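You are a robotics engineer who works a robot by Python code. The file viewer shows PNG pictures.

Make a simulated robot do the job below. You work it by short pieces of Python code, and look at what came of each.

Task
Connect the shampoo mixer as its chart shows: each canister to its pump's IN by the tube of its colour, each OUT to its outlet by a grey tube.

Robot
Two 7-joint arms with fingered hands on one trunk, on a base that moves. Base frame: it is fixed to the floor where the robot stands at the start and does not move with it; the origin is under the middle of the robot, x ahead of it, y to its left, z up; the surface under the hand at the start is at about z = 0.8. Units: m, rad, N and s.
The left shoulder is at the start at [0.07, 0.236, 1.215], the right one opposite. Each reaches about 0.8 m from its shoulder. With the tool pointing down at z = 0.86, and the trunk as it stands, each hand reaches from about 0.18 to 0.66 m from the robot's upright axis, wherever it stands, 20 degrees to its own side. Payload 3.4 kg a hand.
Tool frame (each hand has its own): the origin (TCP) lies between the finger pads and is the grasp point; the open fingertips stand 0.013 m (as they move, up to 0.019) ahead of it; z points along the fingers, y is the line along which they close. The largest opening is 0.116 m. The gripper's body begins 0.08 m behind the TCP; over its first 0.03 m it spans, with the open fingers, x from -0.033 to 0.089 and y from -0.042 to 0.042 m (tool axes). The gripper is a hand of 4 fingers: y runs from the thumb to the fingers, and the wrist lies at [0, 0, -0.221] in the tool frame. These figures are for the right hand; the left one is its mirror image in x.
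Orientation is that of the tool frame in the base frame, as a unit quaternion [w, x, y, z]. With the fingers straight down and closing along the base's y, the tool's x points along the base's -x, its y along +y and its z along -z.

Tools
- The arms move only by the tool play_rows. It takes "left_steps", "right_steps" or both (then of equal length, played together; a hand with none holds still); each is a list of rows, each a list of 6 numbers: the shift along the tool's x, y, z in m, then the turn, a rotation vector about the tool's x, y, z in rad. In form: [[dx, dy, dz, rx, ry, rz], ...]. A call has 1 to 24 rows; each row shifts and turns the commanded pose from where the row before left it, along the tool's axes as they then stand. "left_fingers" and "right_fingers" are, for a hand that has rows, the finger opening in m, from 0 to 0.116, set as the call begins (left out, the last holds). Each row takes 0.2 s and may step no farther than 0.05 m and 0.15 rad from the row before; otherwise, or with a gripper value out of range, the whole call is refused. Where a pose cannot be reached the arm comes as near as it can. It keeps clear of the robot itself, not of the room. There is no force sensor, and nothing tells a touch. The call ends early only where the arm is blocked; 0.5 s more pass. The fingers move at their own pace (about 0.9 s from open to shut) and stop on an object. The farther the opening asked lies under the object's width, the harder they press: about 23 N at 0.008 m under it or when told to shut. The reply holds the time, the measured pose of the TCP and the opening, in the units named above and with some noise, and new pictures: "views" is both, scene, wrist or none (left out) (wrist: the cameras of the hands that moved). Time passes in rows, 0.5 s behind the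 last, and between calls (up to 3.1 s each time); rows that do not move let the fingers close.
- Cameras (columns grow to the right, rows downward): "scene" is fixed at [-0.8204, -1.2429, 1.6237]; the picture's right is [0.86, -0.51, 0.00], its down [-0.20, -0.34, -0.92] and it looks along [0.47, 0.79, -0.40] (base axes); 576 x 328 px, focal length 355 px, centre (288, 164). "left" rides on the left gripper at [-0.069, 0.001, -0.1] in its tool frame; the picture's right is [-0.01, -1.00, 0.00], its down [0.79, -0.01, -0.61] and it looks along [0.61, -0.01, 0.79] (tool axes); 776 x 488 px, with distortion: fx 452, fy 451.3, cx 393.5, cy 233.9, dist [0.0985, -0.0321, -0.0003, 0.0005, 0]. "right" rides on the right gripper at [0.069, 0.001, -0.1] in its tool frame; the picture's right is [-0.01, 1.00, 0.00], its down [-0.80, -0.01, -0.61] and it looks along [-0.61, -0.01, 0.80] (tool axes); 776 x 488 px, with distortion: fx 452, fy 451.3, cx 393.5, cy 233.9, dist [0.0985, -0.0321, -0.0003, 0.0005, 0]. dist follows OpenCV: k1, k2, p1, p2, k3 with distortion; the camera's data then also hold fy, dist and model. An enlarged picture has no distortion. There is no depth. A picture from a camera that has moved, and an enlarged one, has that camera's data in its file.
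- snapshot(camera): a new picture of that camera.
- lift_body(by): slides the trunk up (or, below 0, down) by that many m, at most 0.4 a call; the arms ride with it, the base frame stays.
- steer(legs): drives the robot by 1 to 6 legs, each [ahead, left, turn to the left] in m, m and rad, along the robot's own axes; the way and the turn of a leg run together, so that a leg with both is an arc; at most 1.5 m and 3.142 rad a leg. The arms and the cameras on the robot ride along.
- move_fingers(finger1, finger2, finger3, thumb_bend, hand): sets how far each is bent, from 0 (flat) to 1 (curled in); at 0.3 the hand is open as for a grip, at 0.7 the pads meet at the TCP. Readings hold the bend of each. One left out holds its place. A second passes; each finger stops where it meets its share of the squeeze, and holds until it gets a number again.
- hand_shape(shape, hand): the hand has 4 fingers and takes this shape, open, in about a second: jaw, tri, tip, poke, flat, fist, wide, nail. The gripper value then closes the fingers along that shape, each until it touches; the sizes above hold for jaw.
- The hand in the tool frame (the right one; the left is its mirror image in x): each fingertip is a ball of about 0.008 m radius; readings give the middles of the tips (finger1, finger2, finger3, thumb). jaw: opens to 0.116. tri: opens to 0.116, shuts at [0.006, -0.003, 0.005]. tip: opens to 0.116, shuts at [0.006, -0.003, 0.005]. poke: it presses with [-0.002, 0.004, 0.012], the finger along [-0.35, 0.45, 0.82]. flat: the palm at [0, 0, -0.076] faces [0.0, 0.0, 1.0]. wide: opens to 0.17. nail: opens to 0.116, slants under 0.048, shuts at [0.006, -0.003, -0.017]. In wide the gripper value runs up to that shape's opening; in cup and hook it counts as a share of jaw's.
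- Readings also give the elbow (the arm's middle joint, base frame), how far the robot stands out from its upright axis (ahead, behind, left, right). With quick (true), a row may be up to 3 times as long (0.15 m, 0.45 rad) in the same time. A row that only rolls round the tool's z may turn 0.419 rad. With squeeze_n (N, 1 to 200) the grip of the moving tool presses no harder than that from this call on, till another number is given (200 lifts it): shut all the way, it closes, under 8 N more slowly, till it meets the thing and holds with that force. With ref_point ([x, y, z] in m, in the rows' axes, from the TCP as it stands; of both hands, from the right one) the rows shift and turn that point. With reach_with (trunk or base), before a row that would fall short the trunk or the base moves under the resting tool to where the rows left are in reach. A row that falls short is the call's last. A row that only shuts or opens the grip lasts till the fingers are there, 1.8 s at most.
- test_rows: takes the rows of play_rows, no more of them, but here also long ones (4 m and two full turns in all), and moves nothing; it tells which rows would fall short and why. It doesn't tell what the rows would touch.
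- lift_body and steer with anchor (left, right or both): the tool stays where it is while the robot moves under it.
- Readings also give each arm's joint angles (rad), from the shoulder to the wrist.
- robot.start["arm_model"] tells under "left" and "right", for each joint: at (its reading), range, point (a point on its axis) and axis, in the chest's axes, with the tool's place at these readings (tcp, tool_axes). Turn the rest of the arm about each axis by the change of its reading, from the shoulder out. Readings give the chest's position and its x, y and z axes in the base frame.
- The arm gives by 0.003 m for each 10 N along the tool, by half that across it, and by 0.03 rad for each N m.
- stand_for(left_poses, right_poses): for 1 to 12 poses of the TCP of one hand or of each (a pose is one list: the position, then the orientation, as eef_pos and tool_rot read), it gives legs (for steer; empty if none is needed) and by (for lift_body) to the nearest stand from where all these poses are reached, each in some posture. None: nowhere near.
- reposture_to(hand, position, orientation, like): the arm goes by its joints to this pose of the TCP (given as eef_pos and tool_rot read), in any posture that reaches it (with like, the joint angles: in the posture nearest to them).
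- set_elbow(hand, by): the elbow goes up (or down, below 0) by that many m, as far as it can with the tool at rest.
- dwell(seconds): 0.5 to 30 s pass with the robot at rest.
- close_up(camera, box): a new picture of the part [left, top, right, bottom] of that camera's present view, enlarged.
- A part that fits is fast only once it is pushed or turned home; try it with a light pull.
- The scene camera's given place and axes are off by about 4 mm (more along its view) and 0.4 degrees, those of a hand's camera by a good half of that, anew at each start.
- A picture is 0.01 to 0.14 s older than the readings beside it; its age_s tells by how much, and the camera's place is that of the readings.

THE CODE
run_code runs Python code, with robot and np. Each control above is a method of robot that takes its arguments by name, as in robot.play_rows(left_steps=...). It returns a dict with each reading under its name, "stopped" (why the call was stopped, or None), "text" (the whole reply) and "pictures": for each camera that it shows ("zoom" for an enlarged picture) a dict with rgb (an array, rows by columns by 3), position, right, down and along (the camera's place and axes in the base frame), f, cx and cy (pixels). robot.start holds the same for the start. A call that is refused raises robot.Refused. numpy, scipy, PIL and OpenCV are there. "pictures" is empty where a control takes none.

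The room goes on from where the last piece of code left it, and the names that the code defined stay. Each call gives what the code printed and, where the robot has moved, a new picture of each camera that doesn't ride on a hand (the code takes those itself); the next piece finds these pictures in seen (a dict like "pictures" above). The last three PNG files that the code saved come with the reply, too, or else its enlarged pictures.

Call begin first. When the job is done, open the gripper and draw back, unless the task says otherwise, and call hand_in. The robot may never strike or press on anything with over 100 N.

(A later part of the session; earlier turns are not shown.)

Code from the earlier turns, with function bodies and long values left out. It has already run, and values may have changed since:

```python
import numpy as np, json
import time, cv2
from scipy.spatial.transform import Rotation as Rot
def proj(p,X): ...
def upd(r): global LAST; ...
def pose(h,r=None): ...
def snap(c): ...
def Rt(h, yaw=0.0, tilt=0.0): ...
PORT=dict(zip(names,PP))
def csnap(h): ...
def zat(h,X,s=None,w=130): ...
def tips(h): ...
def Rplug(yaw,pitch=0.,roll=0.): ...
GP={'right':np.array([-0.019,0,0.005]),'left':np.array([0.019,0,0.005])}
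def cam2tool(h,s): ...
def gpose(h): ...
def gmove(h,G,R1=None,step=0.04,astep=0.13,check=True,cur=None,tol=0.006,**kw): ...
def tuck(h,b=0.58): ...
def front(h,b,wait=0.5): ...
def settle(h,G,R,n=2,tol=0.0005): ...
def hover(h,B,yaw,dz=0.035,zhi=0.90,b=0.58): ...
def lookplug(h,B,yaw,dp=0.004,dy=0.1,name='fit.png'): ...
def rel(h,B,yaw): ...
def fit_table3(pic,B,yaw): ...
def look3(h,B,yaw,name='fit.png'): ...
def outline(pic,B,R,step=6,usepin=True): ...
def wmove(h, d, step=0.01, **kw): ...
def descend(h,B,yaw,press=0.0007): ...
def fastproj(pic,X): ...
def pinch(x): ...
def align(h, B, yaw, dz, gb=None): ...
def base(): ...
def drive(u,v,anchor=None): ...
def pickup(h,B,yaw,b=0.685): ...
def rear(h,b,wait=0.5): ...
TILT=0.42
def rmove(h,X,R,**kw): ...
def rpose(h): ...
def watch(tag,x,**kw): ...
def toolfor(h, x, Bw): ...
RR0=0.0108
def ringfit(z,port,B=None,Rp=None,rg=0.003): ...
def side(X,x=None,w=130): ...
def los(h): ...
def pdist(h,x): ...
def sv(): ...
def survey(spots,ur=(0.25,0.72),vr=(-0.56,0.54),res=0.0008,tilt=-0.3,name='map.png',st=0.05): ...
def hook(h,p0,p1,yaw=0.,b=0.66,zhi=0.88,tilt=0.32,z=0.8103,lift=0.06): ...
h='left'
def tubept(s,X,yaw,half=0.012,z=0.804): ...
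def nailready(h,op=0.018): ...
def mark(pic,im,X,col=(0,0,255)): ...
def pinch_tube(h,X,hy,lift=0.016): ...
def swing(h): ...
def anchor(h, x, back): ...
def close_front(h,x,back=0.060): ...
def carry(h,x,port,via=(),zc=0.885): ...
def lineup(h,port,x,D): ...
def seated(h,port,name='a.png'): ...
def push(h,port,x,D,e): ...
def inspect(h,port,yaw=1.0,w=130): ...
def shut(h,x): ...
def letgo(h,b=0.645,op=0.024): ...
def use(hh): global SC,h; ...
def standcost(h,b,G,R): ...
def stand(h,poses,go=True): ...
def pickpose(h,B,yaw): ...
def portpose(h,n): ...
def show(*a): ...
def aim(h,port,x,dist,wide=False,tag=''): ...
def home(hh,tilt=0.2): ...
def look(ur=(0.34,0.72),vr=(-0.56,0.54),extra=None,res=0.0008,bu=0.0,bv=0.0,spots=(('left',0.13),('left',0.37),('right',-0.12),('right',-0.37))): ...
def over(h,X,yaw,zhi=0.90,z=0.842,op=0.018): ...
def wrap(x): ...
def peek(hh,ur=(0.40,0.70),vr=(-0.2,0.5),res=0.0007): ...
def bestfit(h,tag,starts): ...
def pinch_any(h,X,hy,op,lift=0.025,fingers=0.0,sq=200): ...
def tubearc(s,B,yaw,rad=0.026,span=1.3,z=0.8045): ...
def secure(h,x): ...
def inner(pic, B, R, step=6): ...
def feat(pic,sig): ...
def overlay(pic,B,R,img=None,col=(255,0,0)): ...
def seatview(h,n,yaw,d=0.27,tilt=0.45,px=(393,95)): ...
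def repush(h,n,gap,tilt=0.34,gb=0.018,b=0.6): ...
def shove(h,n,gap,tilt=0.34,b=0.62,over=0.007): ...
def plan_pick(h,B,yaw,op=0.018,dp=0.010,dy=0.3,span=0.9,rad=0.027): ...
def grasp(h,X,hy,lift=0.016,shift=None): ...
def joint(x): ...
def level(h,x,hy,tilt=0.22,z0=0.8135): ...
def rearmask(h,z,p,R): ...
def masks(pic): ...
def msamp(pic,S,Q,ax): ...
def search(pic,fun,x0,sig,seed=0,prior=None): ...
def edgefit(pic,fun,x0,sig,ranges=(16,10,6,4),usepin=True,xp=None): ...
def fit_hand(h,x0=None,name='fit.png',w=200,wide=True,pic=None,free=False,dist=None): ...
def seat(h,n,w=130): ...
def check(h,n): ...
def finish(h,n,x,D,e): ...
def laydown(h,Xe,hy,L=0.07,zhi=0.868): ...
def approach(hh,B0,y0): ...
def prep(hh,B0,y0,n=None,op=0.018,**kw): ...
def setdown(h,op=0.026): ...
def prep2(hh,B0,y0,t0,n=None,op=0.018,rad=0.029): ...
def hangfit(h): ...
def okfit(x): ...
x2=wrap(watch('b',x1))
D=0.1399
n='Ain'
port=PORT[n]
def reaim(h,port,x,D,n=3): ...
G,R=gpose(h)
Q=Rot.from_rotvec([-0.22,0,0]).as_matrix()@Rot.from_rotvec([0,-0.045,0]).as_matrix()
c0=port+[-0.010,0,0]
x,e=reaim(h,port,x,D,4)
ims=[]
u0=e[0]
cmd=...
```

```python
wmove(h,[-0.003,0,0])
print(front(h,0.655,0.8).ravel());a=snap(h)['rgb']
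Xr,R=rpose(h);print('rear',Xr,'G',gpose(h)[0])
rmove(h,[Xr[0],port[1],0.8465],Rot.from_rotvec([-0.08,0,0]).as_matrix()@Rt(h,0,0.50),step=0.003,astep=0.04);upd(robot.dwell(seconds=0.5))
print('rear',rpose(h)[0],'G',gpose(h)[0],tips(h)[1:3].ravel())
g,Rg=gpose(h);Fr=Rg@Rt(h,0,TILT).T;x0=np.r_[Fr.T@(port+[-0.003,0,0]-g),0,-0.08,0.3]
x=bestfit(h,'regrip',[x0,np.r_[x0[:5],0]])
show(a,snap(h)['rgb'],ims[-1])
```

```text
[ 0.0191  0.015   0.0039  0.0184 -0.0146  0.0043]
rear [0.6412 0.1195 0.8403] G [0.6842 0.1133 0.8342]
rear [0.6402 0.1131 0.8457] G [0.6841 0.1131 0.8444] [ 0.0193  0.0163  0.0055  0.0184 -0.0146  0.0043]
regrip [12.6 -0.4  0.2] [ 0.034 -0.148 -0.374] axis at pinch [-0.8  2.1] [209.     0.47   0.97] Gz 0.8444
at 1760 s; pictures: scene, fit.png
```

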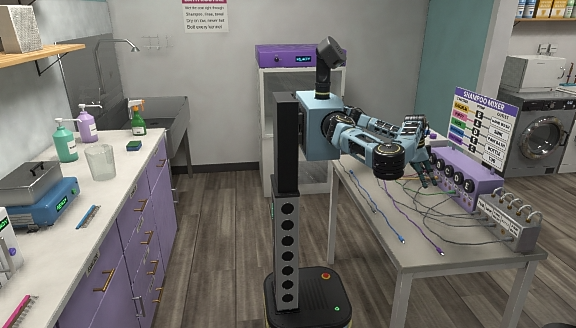

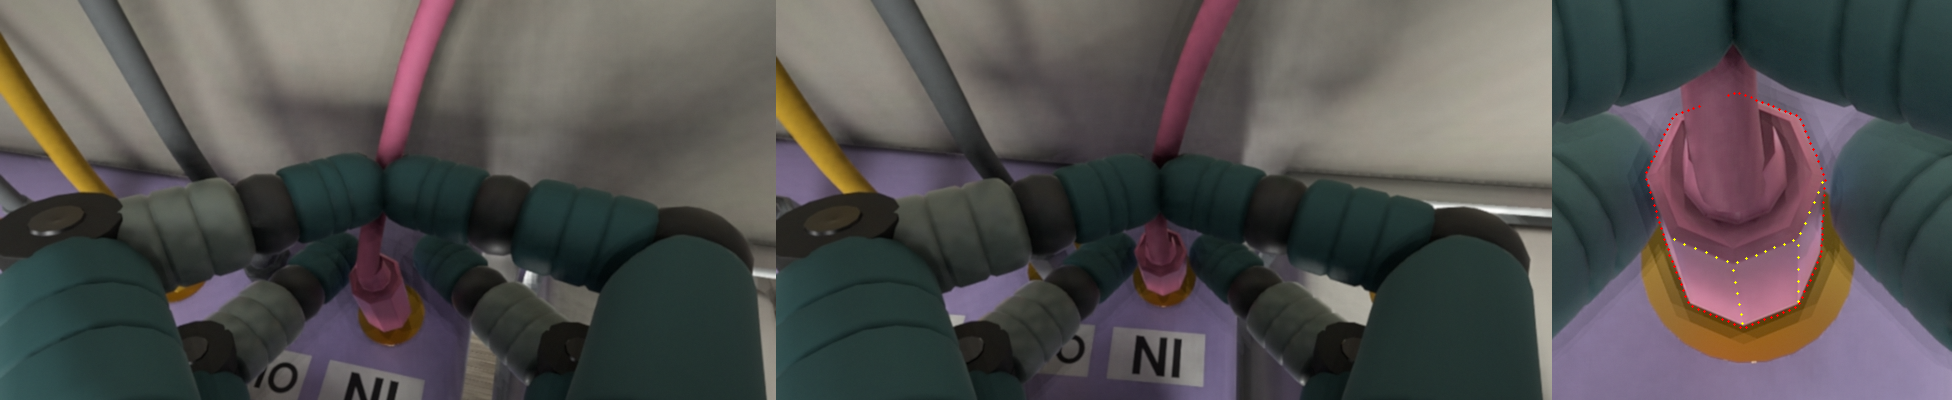

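```python
wmove(h,[0,0,0.002]);print(front(h,0.72,1.2).ravel());ims=[]
x=watch('shut',np.r_[x[0],x[1],x[2]-0.002,x[3:]]);D=pdist(h,x)
for d,tag in ((0.005,'a'),(0.004,'b'),(0.003,'c'),(-0.010,'pull'),(0.010,'home')):
    wmove(h,[d,0,0],0.0025);x1,c,tip,a,cur=aim(h,port,x,D,False,tag);print('   G',gpose(h)[0],tips(h)[1:3,1:].ravel())
wmove(h,[-0.004,0,0]);letgo(h);wmove(h,[-0.04,0,0.03],0.02);im,off=check(h,n)
show(ims[0],ims[3],ims[4],im)
```

```text
[ 0.0189  0.0134  0.006   0.0194 -0.0125  0.0056]
shut 1763.1 B [12.9  0.1 -2.4] ypr [ 0.029 -0.147 -0.366] axis at pinch [-0.3 -0.5] [211.     0.48   0.93] [ 0.0134  0.006  -0.0125  0.0056]
a | tip 7.4 0.2 0.7 | ring 0.2 -0.8 n 45 | B 12.7 0.2 -2.6 0.03 -0.14 -0.37 | fit 194 0.52 0.95
   G [0.683  0.1143 0.8473] [ 0.0132  0.006  -0.0125  0.0056]
b | tip 9.7 0.1 0.1 | ring 1.3 0.9 n 43 | B 12.5 0.2 -3.1 0.02 -0.13 -0.38 | fit 194 0.84 0.91
   G [0.6854 0.1154 0.8489] [ 0.0132  0.006  -0.0125  0.0056]
c | tip 15.7 -1.1 2.5 | ring 1.1 1.2 n 20 | B 13.2 -0.7 -1.4 -0.01 -0.11 -0.47 | fit 170 0.92 0.88
   G [0.6909 0.1153 0.8493] [ 0.0114  0.0048 -0.0125  0.0056]
pull | tip 12.6 -0.5 2.0 | ring 0.9 0.5 n 36 | B 12.8 -0.4 -2.4 0.01 -0.14 -0.46 | fit 137 1.22 0.90
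   G [0.6881 0.1151 0.8495] [ 0.0114  0.0048 -0.0125  0.0056]
home | tip 15.2 -1.0 2.4 | ring -0.5 0.7 n 15 | B 12.8 -0.7 -2.3 -0.01 -0.13 -0.46 | fit 154 1.12 0.88
   G [0.6907 0.1138 0.8499] [ 0.0114  0.0048 -0.0125  0.0056]
open 0 [ 0.0208 -0.018   0.0209 -0.0182 -0.0197 -0.0171 -0.0203 -0.0178]
Ain face offset mm -0.4 ring n 75 [-0.7 -2.2] [367.     0.57   0.86]
at 1777 s; pictures: scene, fit.png
```

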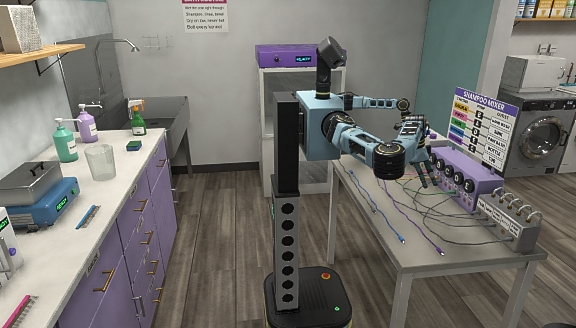

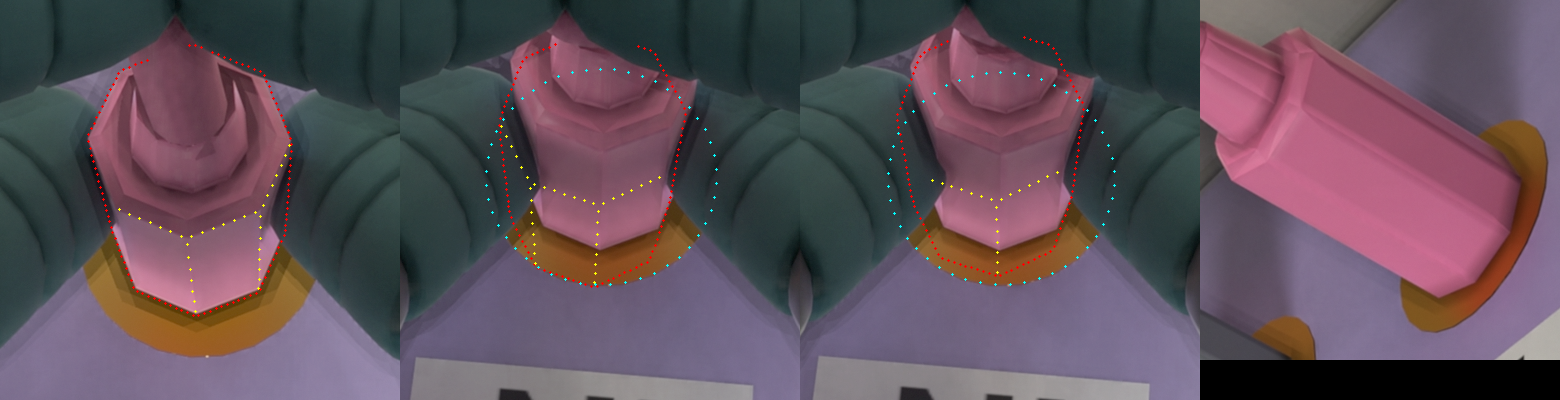

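```python
ims=[];shove(h,n,0.0005);im2,off=check(h,n);show(ims[-2],ims[-1],im,im2)
```

```text
over [33.3 -0.5 -1.4] [-0.006  0.089  0.316] axis at pinch [-0.2 -4.4] [228.     0.5    0.96] Gz 0.8502
 move [-1.5 -0.3 -4.7]
over [33.7 -0.7  4. ] [-0.006  0.089  0.322] axis at pinch [-0.5  1. ] [226.     0.49   0.96] Gz 0.8446
 move [ 0.  -0.5  0.3]
[ 0.0198  0.0089  0.0042  0.0191 -0.0099  0.004 ]
 advanced 1.6 G to face 33.9 [ 0.0198  0.0089  0.0042  0.0191 -0.0099  0.004 ]
 advanced 4.3 G to face 31.2 [ 0.0198  0.0089  0.0042  0.0191 -0.0099  0.004 ]
 advanced 5.3 G to face 30.2 [ 0.0198  0.0089  0.0042  0.0191 -0.0099  0.004 ]
Ain face offset mm 0.0 ring n 76 [1.3 0.7] [375.     0.44   0.9 ]
at 1807 s; pictures: scene, fit.png
```

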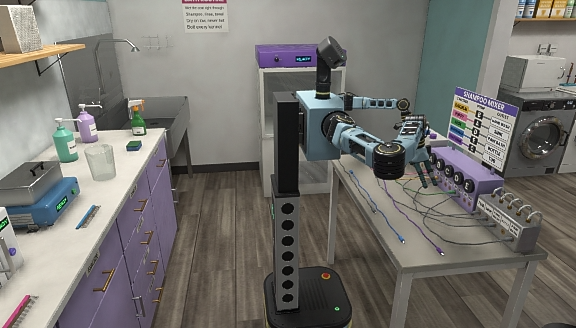

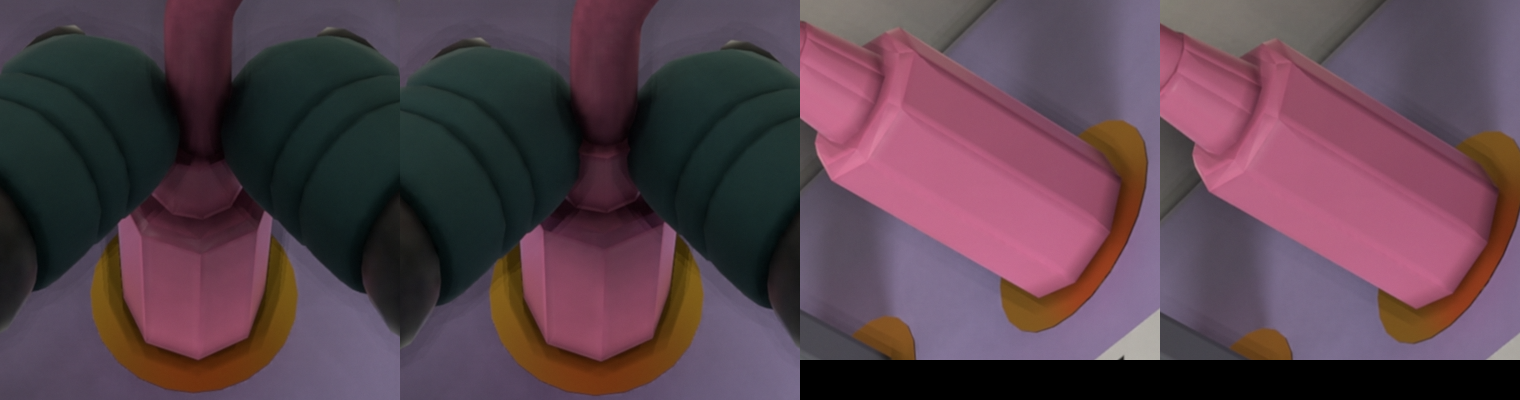

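```python
P=look()
```

```text
at 1821 s; pictures: scene, map.png
```

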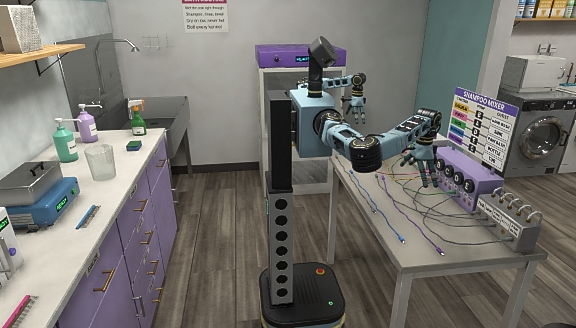

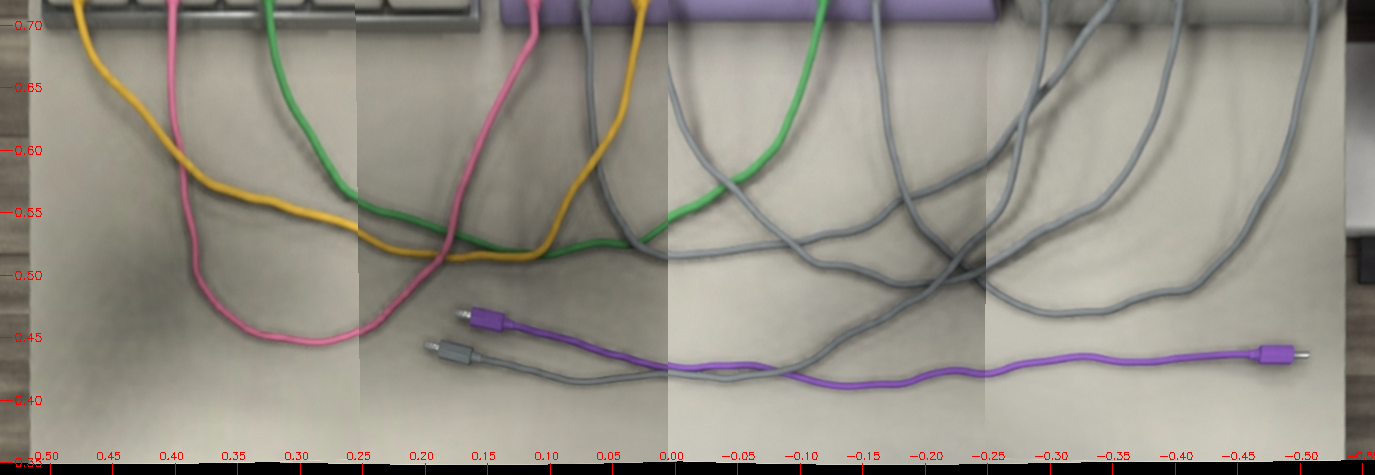

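```python
B,yaw,X,hy=prep('left',np.array([0.441,0.187]),1.36,'Cout',op=0.016,rad=0.029)
```

```text
stand [ 0.11  0.04 -0.18] now 1.423
[ 0.0413 -0.1825  0.0003]
plug [0.4421 0.1873 0.8068] 1.331 [233.     0.47   0.97] tube dir 1.387 0.091 hand yaw 1.366
at 1833 s; pictures: scene, fit.png
```

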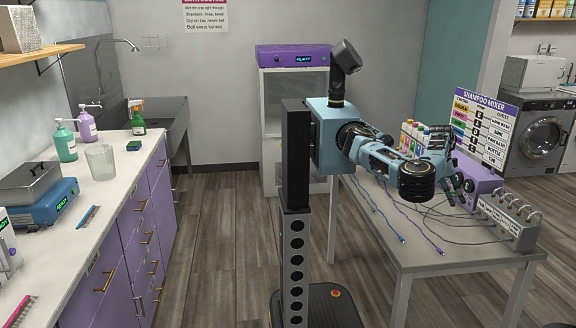

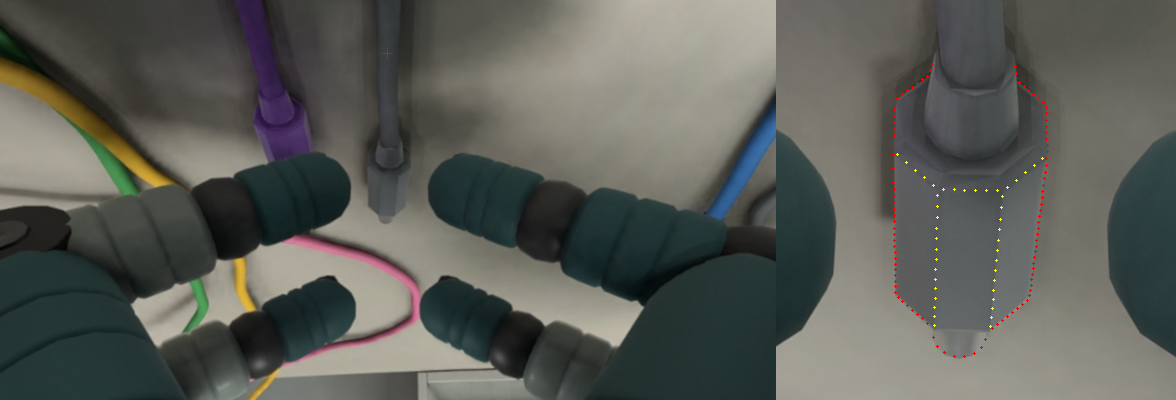

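```python
ims=[];pinch_tube(h,X,hy,0.016);wmove(h,[-0.022,0.005,0],0.008);wmove(h,-0.035*Rplug(hy)[:,0],0.008);swing(h);x=hangfit(h)
show(snap(h)['rgb'],ims[-1])
```

```text
down [ 0.3 -0.6  4. ] [ 0.0161 -0.0186 -0.0157 -0.0177]
rear gap 13.5 front gap 9.9 [0.4291 0.1253 0.8219]
front [ 0.0184  0.044   0.0042  0.0182 -0.044   0.0037]
hang [ 16.2  -6.4 -12.4] [-0.034 -0.526  0.048] axis at pinch [-5.8 -3. ] [100.     0.05   0.99] Gz 0.8187
at 1845 s; pictures: scene, fit.png
```

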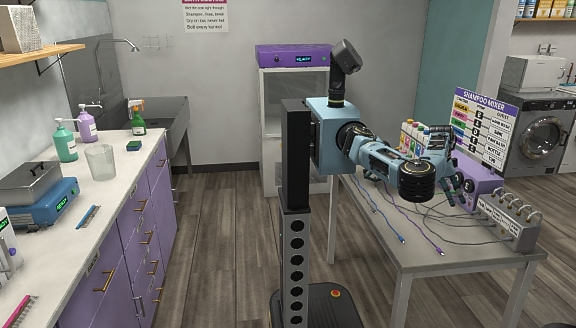

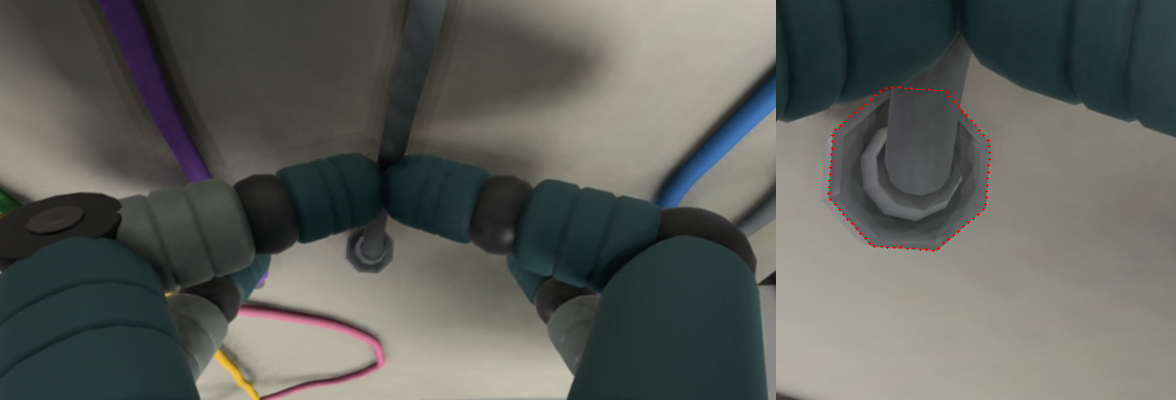

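```python
x=level(h,x,hy);print(pinch(x))
if pinch(x)[2]>0.0012:
    wmove(h,[0,0,0.0015]);x=bestfit(h,'up',[np.r_[x[0],x[1],x[2]-0.001,x[3],x[4]-0.02,x[5]]])
if okfit(x): x,D=secure(h,x);print(x,D)
show(snap(h)['rgb'],ims[-2],ims[-1])
```

```text
tilted [18.7 -7.8 -1.8] [-0.099 -0.175  0.012] axis at pinch [-5.9  1.5] [193.     0.03   1.  ] Gz 0.8126
low [18.8 -7.9 -0.8] [-0.104 -0.146  0.016] axis at pinch [-6.  2.] [202.     0.07   1.  ] Gz 0.8123
joint [-14.7  -4.4   4.2]
[ 0.    -0.006  0.002]
up [18.8 -8.  -0.5] [-0.105 -0.138  0.014] axis at pinch [-6.   2.1] [198.     0.04   1.  ] Gz 0.8123
at 1849 s; pictures: scene, fit.png
```

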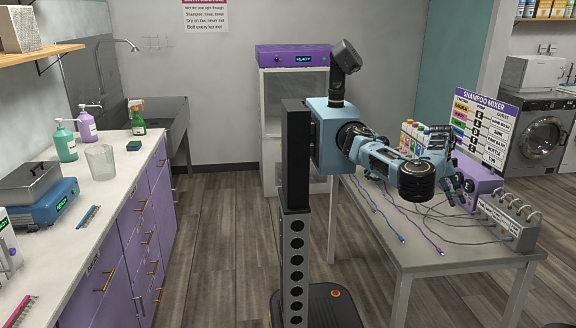

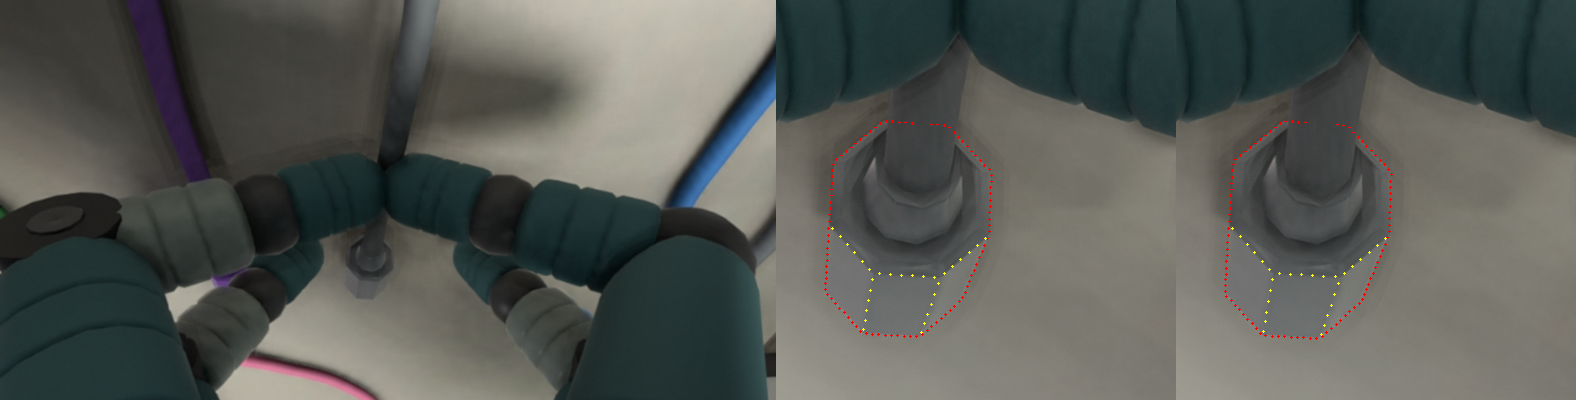

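```python
def trim(h,x,hi=0.0010):
    for i in range(3):
        if pinch(x)[2]<=hi: break
        wmove(h,[0,0,0.002]);x=bestfit(h,'up',[np.r_[x[0],x[1],x[2]-0.001,x[3],x[4]-0.02,x[5]]])
    return x
x=trim(h,x,0.0012)
if abs(pinch(x)[2])<0.0015 and x[4]>-0.24: x,D=secure(h,x);print(x,D)
show(snap(h)['rgb'],ims[-2],ims[-1])
```

```text
up [18.9 -7.4 -2.7] [-0.088 -0.198  0.027] axis at pinch [-5.7  1.1] [190.     0.05   0.99] Gz 0.8152
shut 1853.1 B [20.9  1.8 -3.7] ypr [ 0.113 -0.208  0.088] axis at pinch [-0.5  0.8] [159.     0.57   0.96] [ 0.0141  0.0047 -0.0118  0.0049]
rear gap 13.5
lift 1854.2 B [20.7  1.5 -4.3] ypr [ 0.102 -0.236  0.075] axis at pinch [-0.6  0.8] [160.     0.55   0.94] [ 0.0141  0.0047 -0.0118  0.0049]
[ 0.0207  0.0015 -0.0043  0.1022 -0.2365  0.0748] 0.1467229128380883
at 1854 s; pictures: scene, fit.png
```

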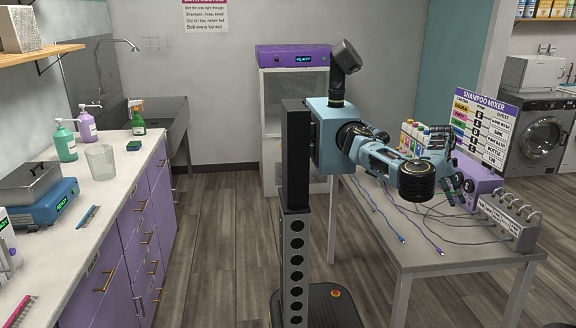

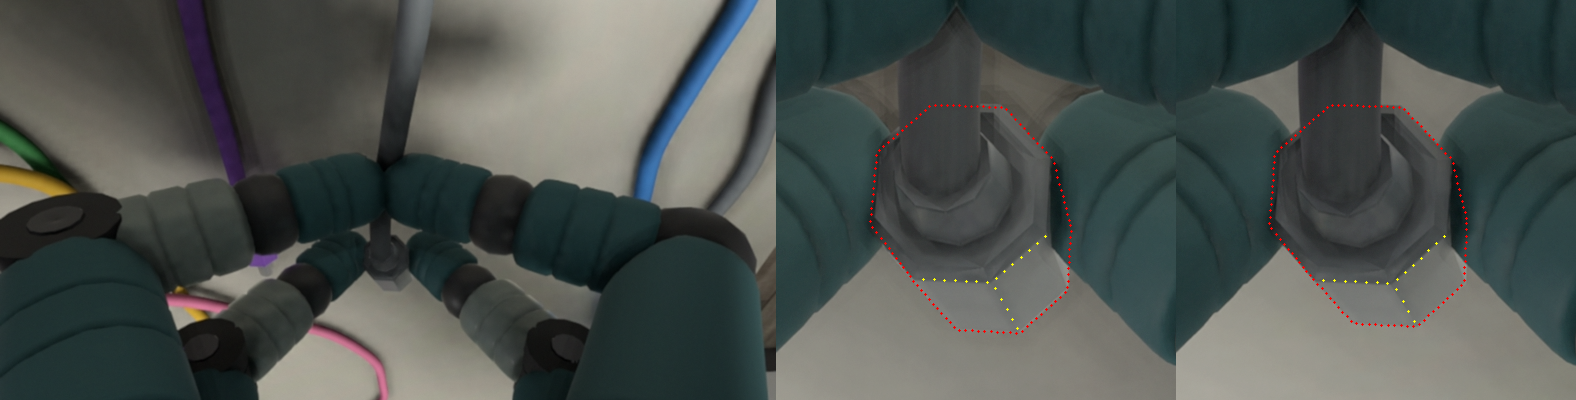

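```python
n='Cout';port=PORT[n];carry(h,x,port,[([0.47,0.03,0.895],0.9),([0.56,-0.055,0.90],0.3)],zc=0.875)
ims=[];x,e=lineup(h,port,x,D);show(snap(h)['rgb'],ims[0],ims[-1])
```

```text
far | tip -14.6 -0.1 0.6 | ring 0.3 -0.4 n 56 | B 20.8 1.2 -4.1 0.08 -0.23 0.09 | fit 147 1.00 0.93
mid | tip -10.3 0.5 1.3 | ring 0.9 -0.5 n 56 | B 20.9 1.6 -3.6 0.10 -0.21 0.06 | fit 144 0.95 0.90
near | tip -4.3 0.9 0.2 | ring 0.4 -0.7 n 60 | B 21.0 1.8 -3.4 0.11 -0.20 0.04 | fit 150 0.93 0.87
near | tip -4.6 -0.2 0.8 | ring 0.2 -0.9 n 53 | B 21.0 2.0 -3.3 0.12 -0.19 0.05 | fit 150 0.96 0.89
near | tip -3.8 0.8 0.7 | ring -0.1 0.5 n 58 | B 21.2 2.3 -2.8 0.13 -0.17 0.06 | fit 152 0.86 0.92
at 1868 s; pictures: scene, fit.png
```

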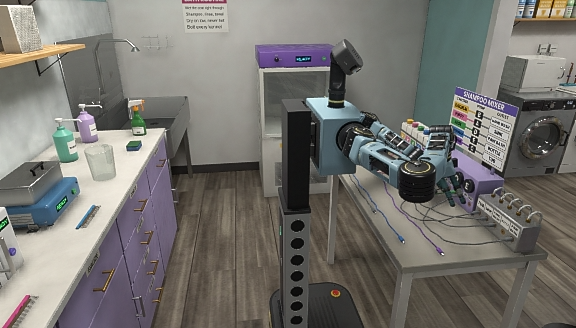

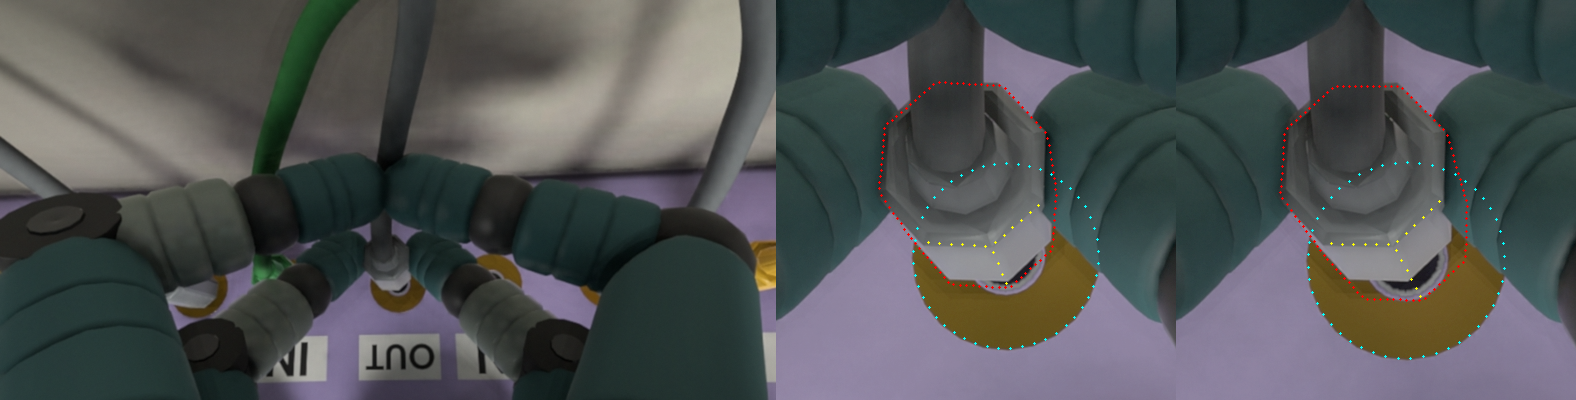

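```python
def aimfix(h,port,x,tag=''):
    s=csnap(h);p,R=cam2tool(h,s);G=p+R@GP[h];Fr=R@Rt(h,0,TILT).T
    z=zat(h,G+Fr@np.array([0.016,0,0.001]),s,w=220);B=G+Fr@x[:3];Rp=Fr@Rplug(*x[3:6]);a=Rp[:,0]
    c,qq=ringfit(z,port,B,Rp)
    if c is None: c=np.array(port,float);print('no ring')
    im=overlay(z,B,Rp);th=np.linspace(0,2*np.pi,50)
    for q_ in proj(z,c+RR0*np.stack([0*th,np.cos(th),np.sin(th)],1)): cv2.circle(im,(int(round(q_[0])),int(round(q_[1]))),1,(0,255,255),-1)
    tip=B+0.0137*a;print(tag,'| tip',np.round((tip-c)*1000,1),'ring',np.round((c-port)[1:]*1000,1),qq[0],'axis',np.round(a,3))
    ims.append(im[:,190:590]);return c,tip,(G,R)
def lineup2(h,port,x,D):
    G,R=toolfor(h,x,port+[-0.032,0,0.016]);gmove(h,G,R,step=0.012);upd(robot.dwell(seconds=0.5))
    x,q,im,_=fit_hand(h,x,name=None,wide=True,dist=D);print('plain',np.round(x[:3]*1000,1),np.round(x[3:],3),np.round(q,2));ims.append(im[40:440,190:590])
    G,R=toolfor(h,x,port+[-0.024,0,0.0]);gmove(h,G,R,step=0.01);upd(robot.dwell(seconds=0.5))
    c,tip,cur=aimfix(h,port,x,'mid');wmove(h,c+[-0.0045,0,0]-tip);upd(robot.dwell(seconds=0.5))
    for i in range(3):
        c,tip,cur=aimfix(h,port,x,'near');e=tip-c
        if np.abs(e[1:]).max()<0.00055 or i==2: break
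        wmove(h,[0,-e[1],-e[2]]);upd(robot.dwell(seconds=0.5))
    return x,e
wmove(h,[-0.012,0,0],0.006)
ims=[];x,e=lineup2(h,port,np.array([0.0207,0.0012,-0.0045,0.08,-0.245,0.075]),D);show(snap(h)['rgb'],ims[0],ims[-1])
```

```text
plain [20.6  0.8 -4.7] [ 0.067 -0.25   0.059] [149.     0.51   0.91]
mid | tip [-11.7  -0.8   1.2] ring [-0.  -0.9] 52 axis [ 1.    -0.001  0.006]
near | tip [-4.2 -0.   0.2] ring [ 0.3 -0.8] 56 axis [ 1.    -0.001  0.005]
at 1872 s; pictures: scene, fit.png
```

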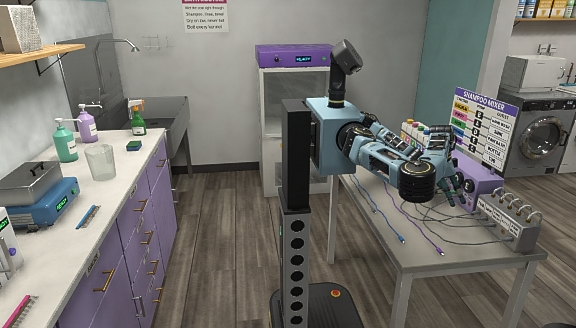

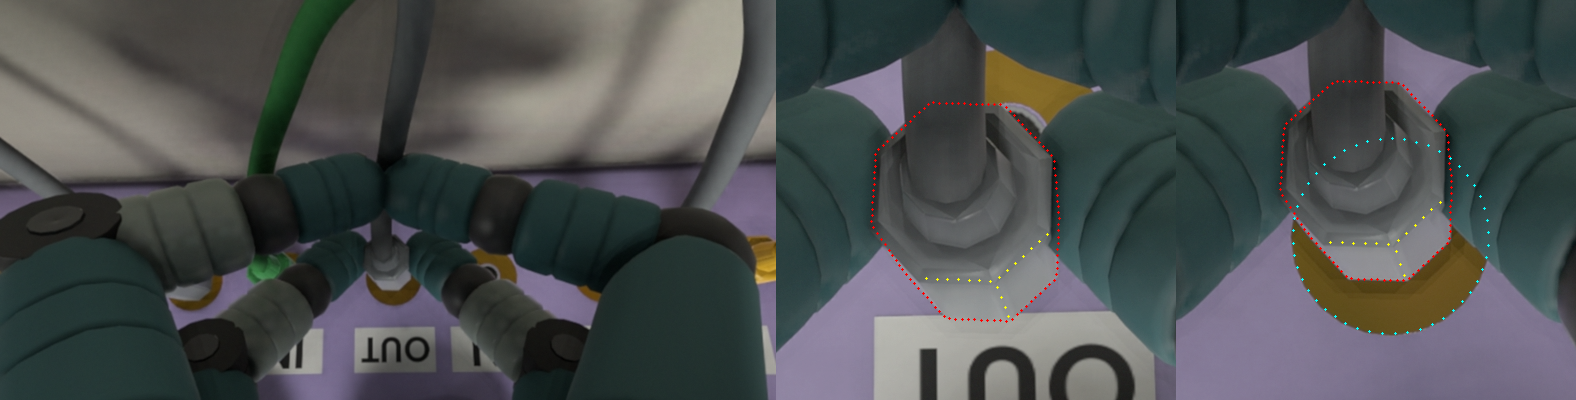

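```python
ims=[]; z=finish(h,n,x,D,e); show(ims[2],ims[4],z)
```

```text
in 4 | tip 4.3 -0.2 0.4 | ring -0.7 0.6 n 51 | B 20.8 0.8 -4.3 0.07 -0.23 0.03 | fit 140 0.55 0.96
in 9 | tip 8.1 -0.2 0.5 | ring -0.8 -0.6 n 50 | B 20.8 1.0 -4.2 0.09 -0.23 0.05 | fit 147 0.55 0.94
in 15 | tip 10.9 -0.3 0.6 | ring -0.4 -1.1 n 45 | B 20.6 0.8 -4.5 0.09 -0.24 0.05 | fit 141 0.57 0.84
in 19 | tip 13.9 -0.4 0.8 | ring 1.0 -0.8 n 43 | B 20.7 0.2 -4.4 0.09 -0.23 0.00 | fit 144 1.05 0.90
in 22 | tip 16.0 -0.6 0.1 | ring -0.6 -0.4 n 43 | B 20.7 0.5 -4.6 0.07 -0.26 0.04 | fit 124 0.73 0.84
pull | tip 13.0 -0.4 0.9 | ring 0.1 -0.4 n 45 | B 20.9 0.3 -4.0 0.09 -0.24 -0.02 | fit 146 0.99 0.90
home | tip 16.5 -0.6 0.8 | ring 0.8 -0.5 n 47 | B 20.9 0.2 -3.9 0.10 -0.23 -0.07 | fit 151 1.42 0.78
open 0 [ 0.0197 -0.0169  0.0198 -0.0167 -0.0202 -0.0168 -0.0205 -0.0175]
Cout face offset mm -3.9 ring n 77 [-0.9 -0.9] [297.     0.38   1.  ]
over [34.   0.5 -2.1] [0.004 0.099 0.026] axis at pinch [ 0.4 -5.5] [199.     0.48   0.98] Gz 0.8501
 move [-0.   0.5 -5.6]
over [33.1 -0.3  3.1] [0.003 0.096 0.027] axis at pinch [-0.5 -0.1] [200.     0.5    0.97] Gz 0.8443
 move [-1.4 -0.3  0.1]
[ 0.0195  0.0094  0.0044  0.0186 -0.0105  0.0043]
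 advanced 3.6 G to face 35.9 [ 0.0195  0.0094  0.0044  0.0193 -0.0089  0.0041]
 advanced 7.8 G to face 31.7 [ 0.0195  0.0094  0.0044  0.0193 -0.0089  0.0041]
 advanced 8.4 G to face 31.2 [ 0.0195  0.0094  0.0044  0.0193 -0.0089  0.0041]
Cout face offset mm 0.1 ring n 76 [-1.3 -2.9] [293.     0.56   0.99]
at 1918 s; pictures: scene, fit.png
```

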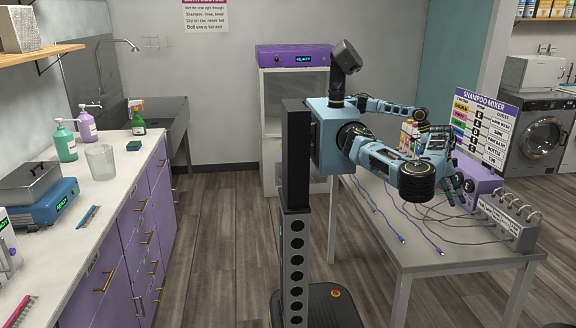

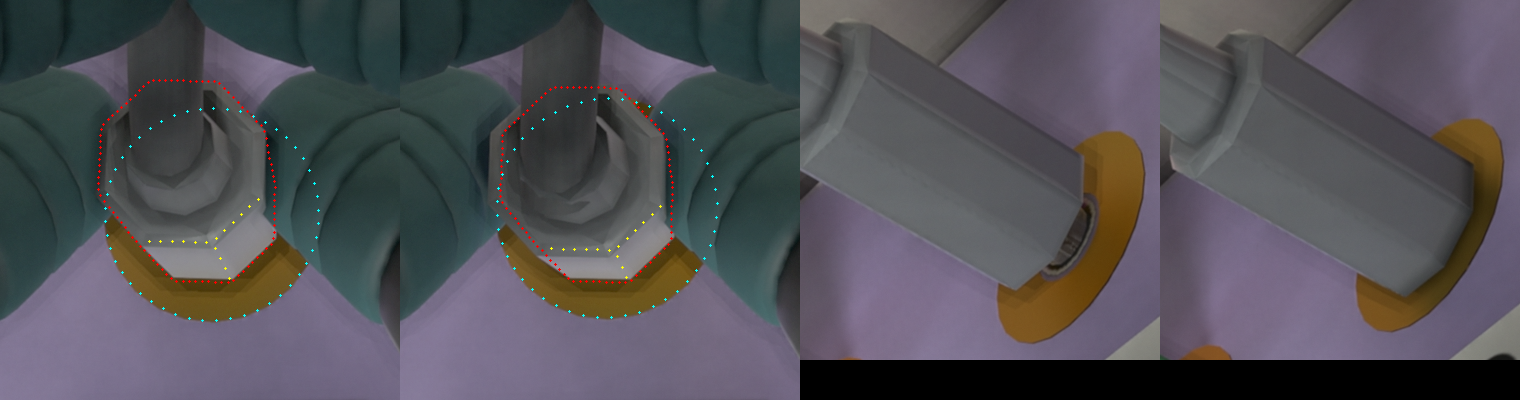

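```python
P=look()
```

```text
at 1932 s; pictures: scene, map.png
```

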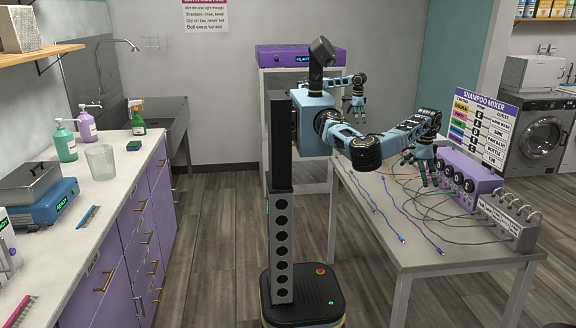

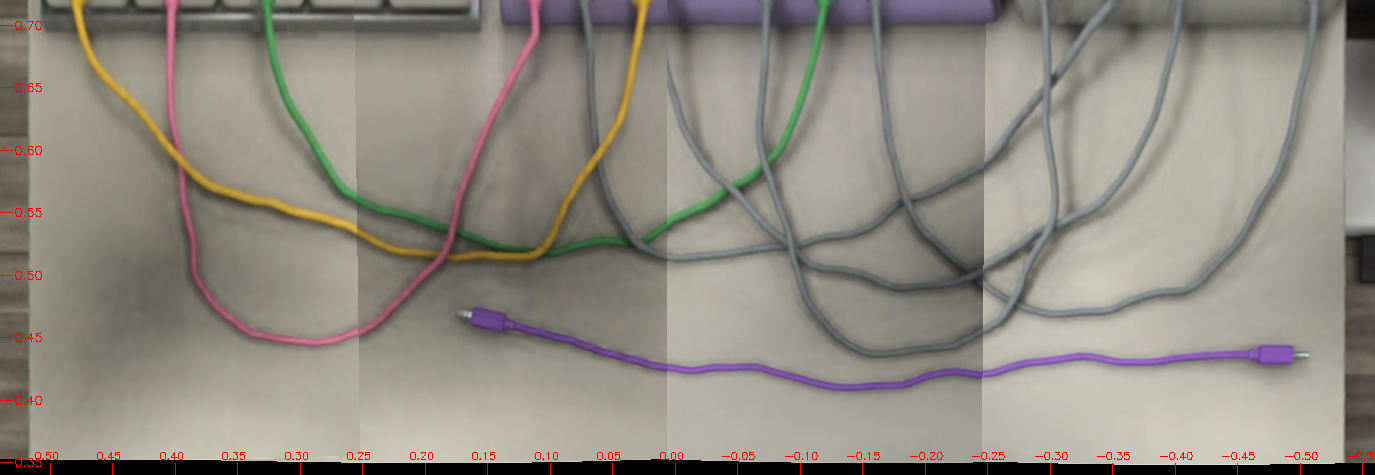

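```python
B,yaw,X,hy=prep('left',np.array([0.468,0.162]),1.33,'purple',op=0.018,rad=0.028)
```

```text
stand [ 0.005  0.02  -0.1  ] now 0.342
[ 0.0241 -0.0986  0.0043]
plug [0.467  0.1634 0.8068] 1.349 [231.     0.53   0.98] tube dir 1.349 0.74 hand yaw 1.349
at 1944 s; pictures: scene, fit.png
```

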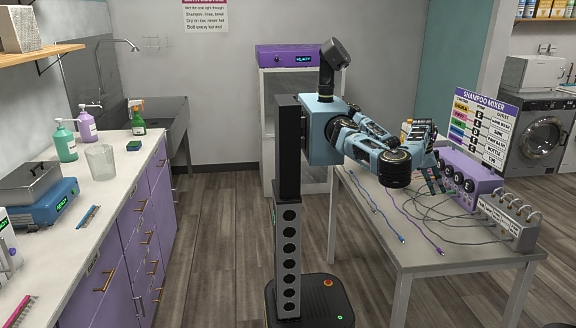

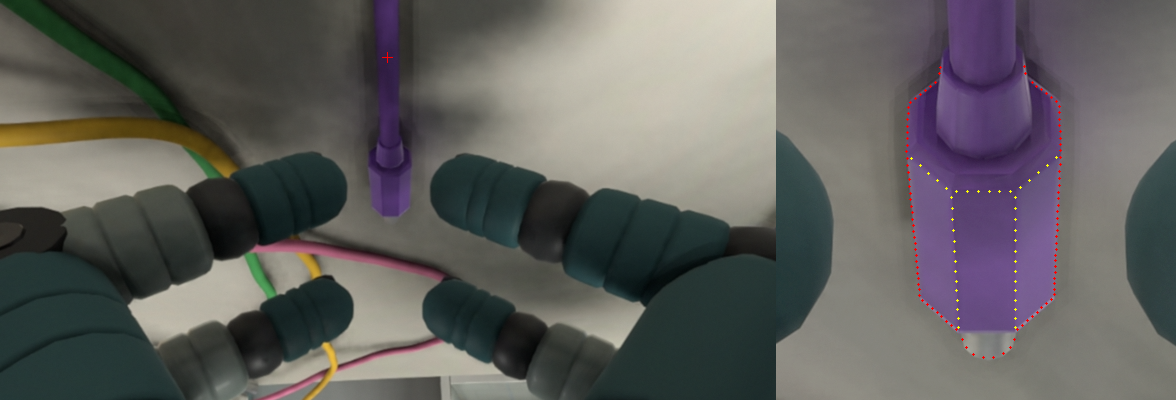

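```python
def take(h,X,hy,shift=None):
    x=grasp(h,X,hy,shift=shift)
    if not (abs(pinch(x)[2])<0.0016 and x[4]>-0.2):
        x=level(h,x,hy)
        x=trim(h,x,0.0015 if abs(wrap(x)[5])<0.2 else 0.0003)
    print('pre',np.round(pinch(x)*1000,1),np.round(x[3:],3))
    if abs(pinch(x)[2])<0.0018 and x[4]>-0.24 and abs(x[3])<0.27:
        x,D=secure(h,x);print(x,D)
    else: D=None;print('NOT SECURED')
    show(snap(h)['rgb'],*ims[-2:]);return x,D
ims=[];x,D=take(h,X,hy,shift=-0.012*Rplug(hy)[:,0])
```

```text
down [ 0.6 -0.2  4.7] [ 0.0169 -0.0178 -0.0176 -0.0181]
rear gap 14.7 front gap 10.8 [0.4535 0.1019 0.8215]
front [ 0.0185  0.0441  0.0044  0.0196 -0.0437  0.0052]
hang [ 15.6 -13.3  -1.7] [-0.215 -0.105  0.101] axis at pinch [-9.9 -0. ] [191.     0.44   0.98] Gz 0.8172
pre [ 0.  -9.9 -0. ] [-0.215 -0.105  0.101]
shut 1957.2 B [16.3 -0.1 -0.8] ypr [ 0.059 -0.088  0.096] axis at pinch [-1.   0.7] [220.     0.51   0.96] [ 0.0138  0.0055 -0.0126  0.0055]
rear gap 14.7
lift 1958.6 B [16.5 -0.1 -0.9] ypr [ 0.06  -0.091  0.089] axis at pinch [-1.1  0.6] [219.     0.5    0.95] [ 0.0138  0.0055 -0.0126  0.0055]
[ 0.0165 -0.0001 -0.0009  0.0599 -0.091   0.0891] 0.14185978038262326
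at 1959 s; pictures: scene, fit.png
```

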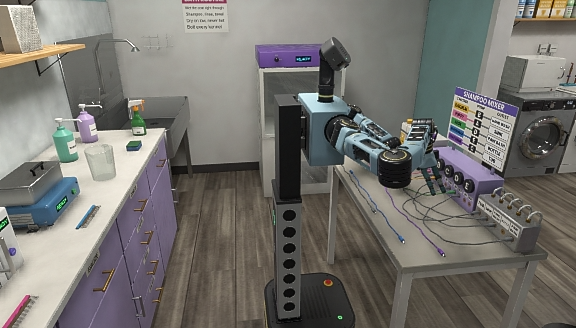

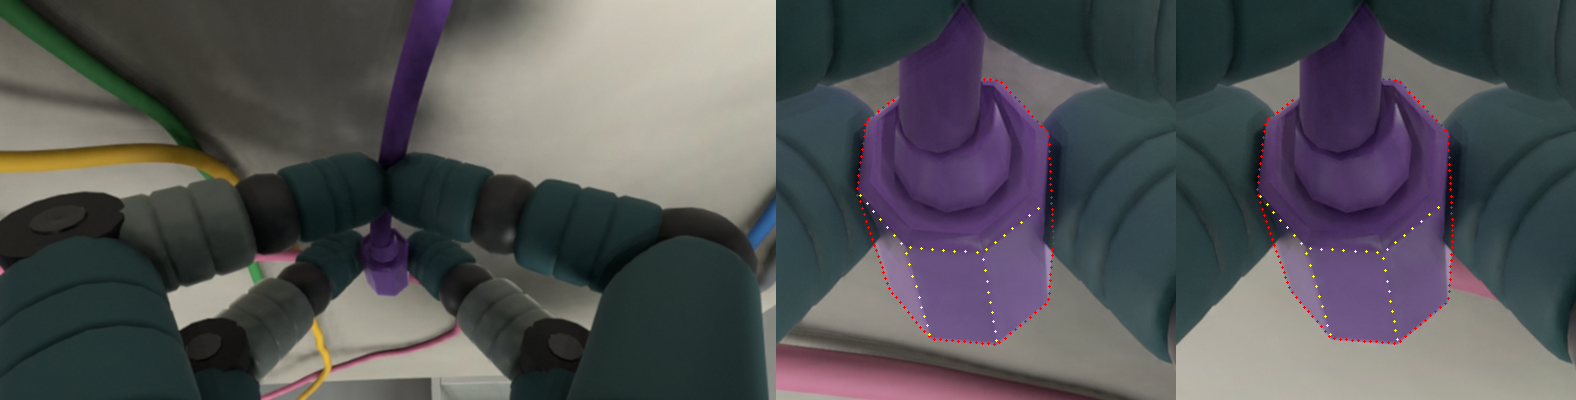

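```python
n='purple';port=PORT[n];carry(h,x,port,[([0.375,0.22,0.87],1.55),([0.37,0.42,0.87],1.45),([0.45,0.33,0.89],0.9),([0.56,0.22,0.895],0.3)],zc=0.86)
ims=[];x,e=lineup2(h,port,x,D);show(snap(h)['rgb'],ims[0],ims[-1])
```

```text
plain [16.4 -0.4 -1.2] [ 0.048 -0.107  0.061] [218.     0.48   0.99]
mid | tip [-9.5  1.1  0.8] ring [ 0.6 -0.1] 78 axis [ 1.     0.001 -0.007]
near | tip [-3.8 -0.3  0.1] ring [0.4 0.1] 68 axis [ 1.     0.002 -0.005]
at 1974 s; pictures: scene, fit.png
```

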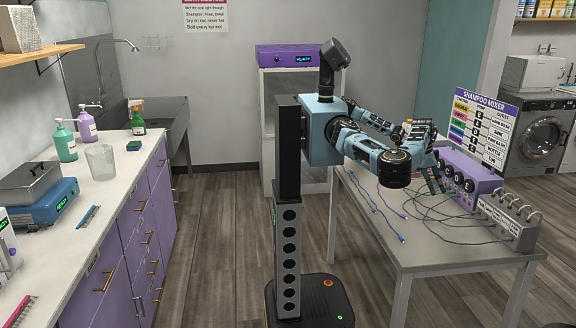

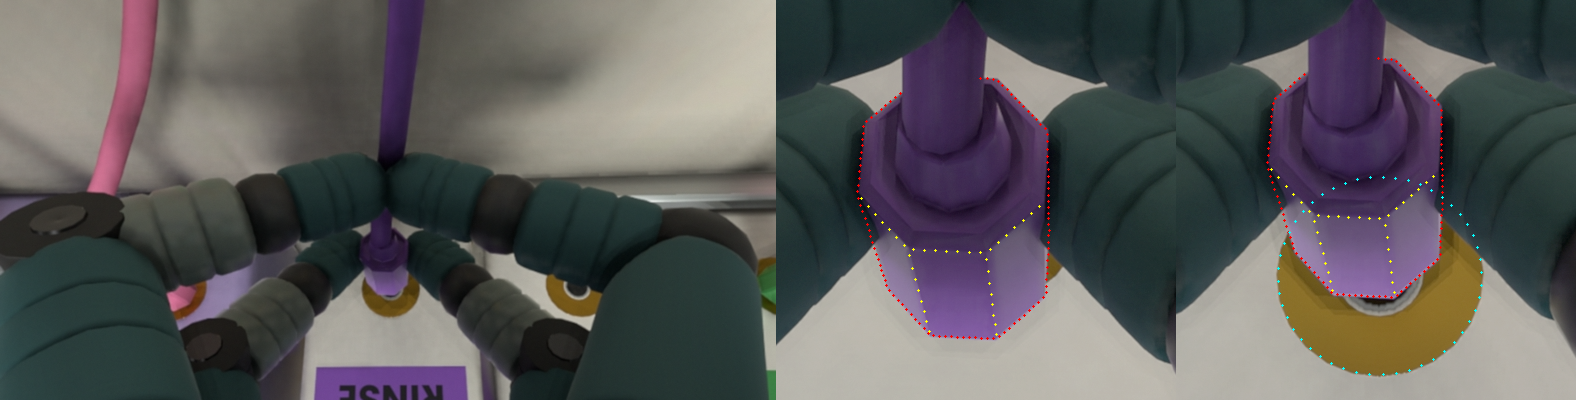

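```python
ims=[]; z=finish(h,n,x,D,e); show(ims[2],ims[4],z)
P=look()
```

```text
in 4 | tip 2.8 0.1 0.7 | ring 0.5 -0.3 n 60 | B 16.3 -0.4 -1.3 0.05 -0.11 0.05 | fit 197 0.55 0.97
in 9 | tip 6.6 0.1 0.8 | ring 0.3 1.0 n 58 | B 16.4 -0.4 -0.8 0.05 -0.08 0.05 | fit 200 0.51 0.94
in 15 | tip 9.7 0.0 0.5 | ring 1.8 0.1 n 53 | B 16.3 -0.7 -1.2 0.05 -0.10 0.04 | fit 207 0.54 0.94
in 19 | tip 14.8 -0.1 0.1 | ring 0.8 -0.4 n 48 | B 16.2 -0.6 -1.3 0.05 -0.09 0.04 | fit 216 0.59 0.94
in 22 | tip 14.8 -0.0 0.2 | ring 1.0 0.1 n 48 | B 16.2 -0.9 -1.4 0.05 -0.09 0.03 | fit 221 0.99 0.92
pull | tip 14.0 -0.1 0.3 | ring -0.2 -0.1 n 49 | B 16.3 -0.5 -1.2 0.05 -0.10 0.04 | fit 215 0.51 0.94
home | tip 14.4 -0.0 0.4 | ring -0.0 -0.3 n 48 | B 16.2 -0.9 -1.3 0.05 -0.08 0.03 | fit 223 0.91 0.92
open 0 [ 0.0207 -0.0179  0.0206 -0.0162 -0.0206 -0.0171 -0.0197 -0.0168]
purple face offset mm 0.1 ring n 64 [-1.   1.1] [331.     0.52   0.98]
at 2003 s; pictures: scene, fit.png, map.png
```

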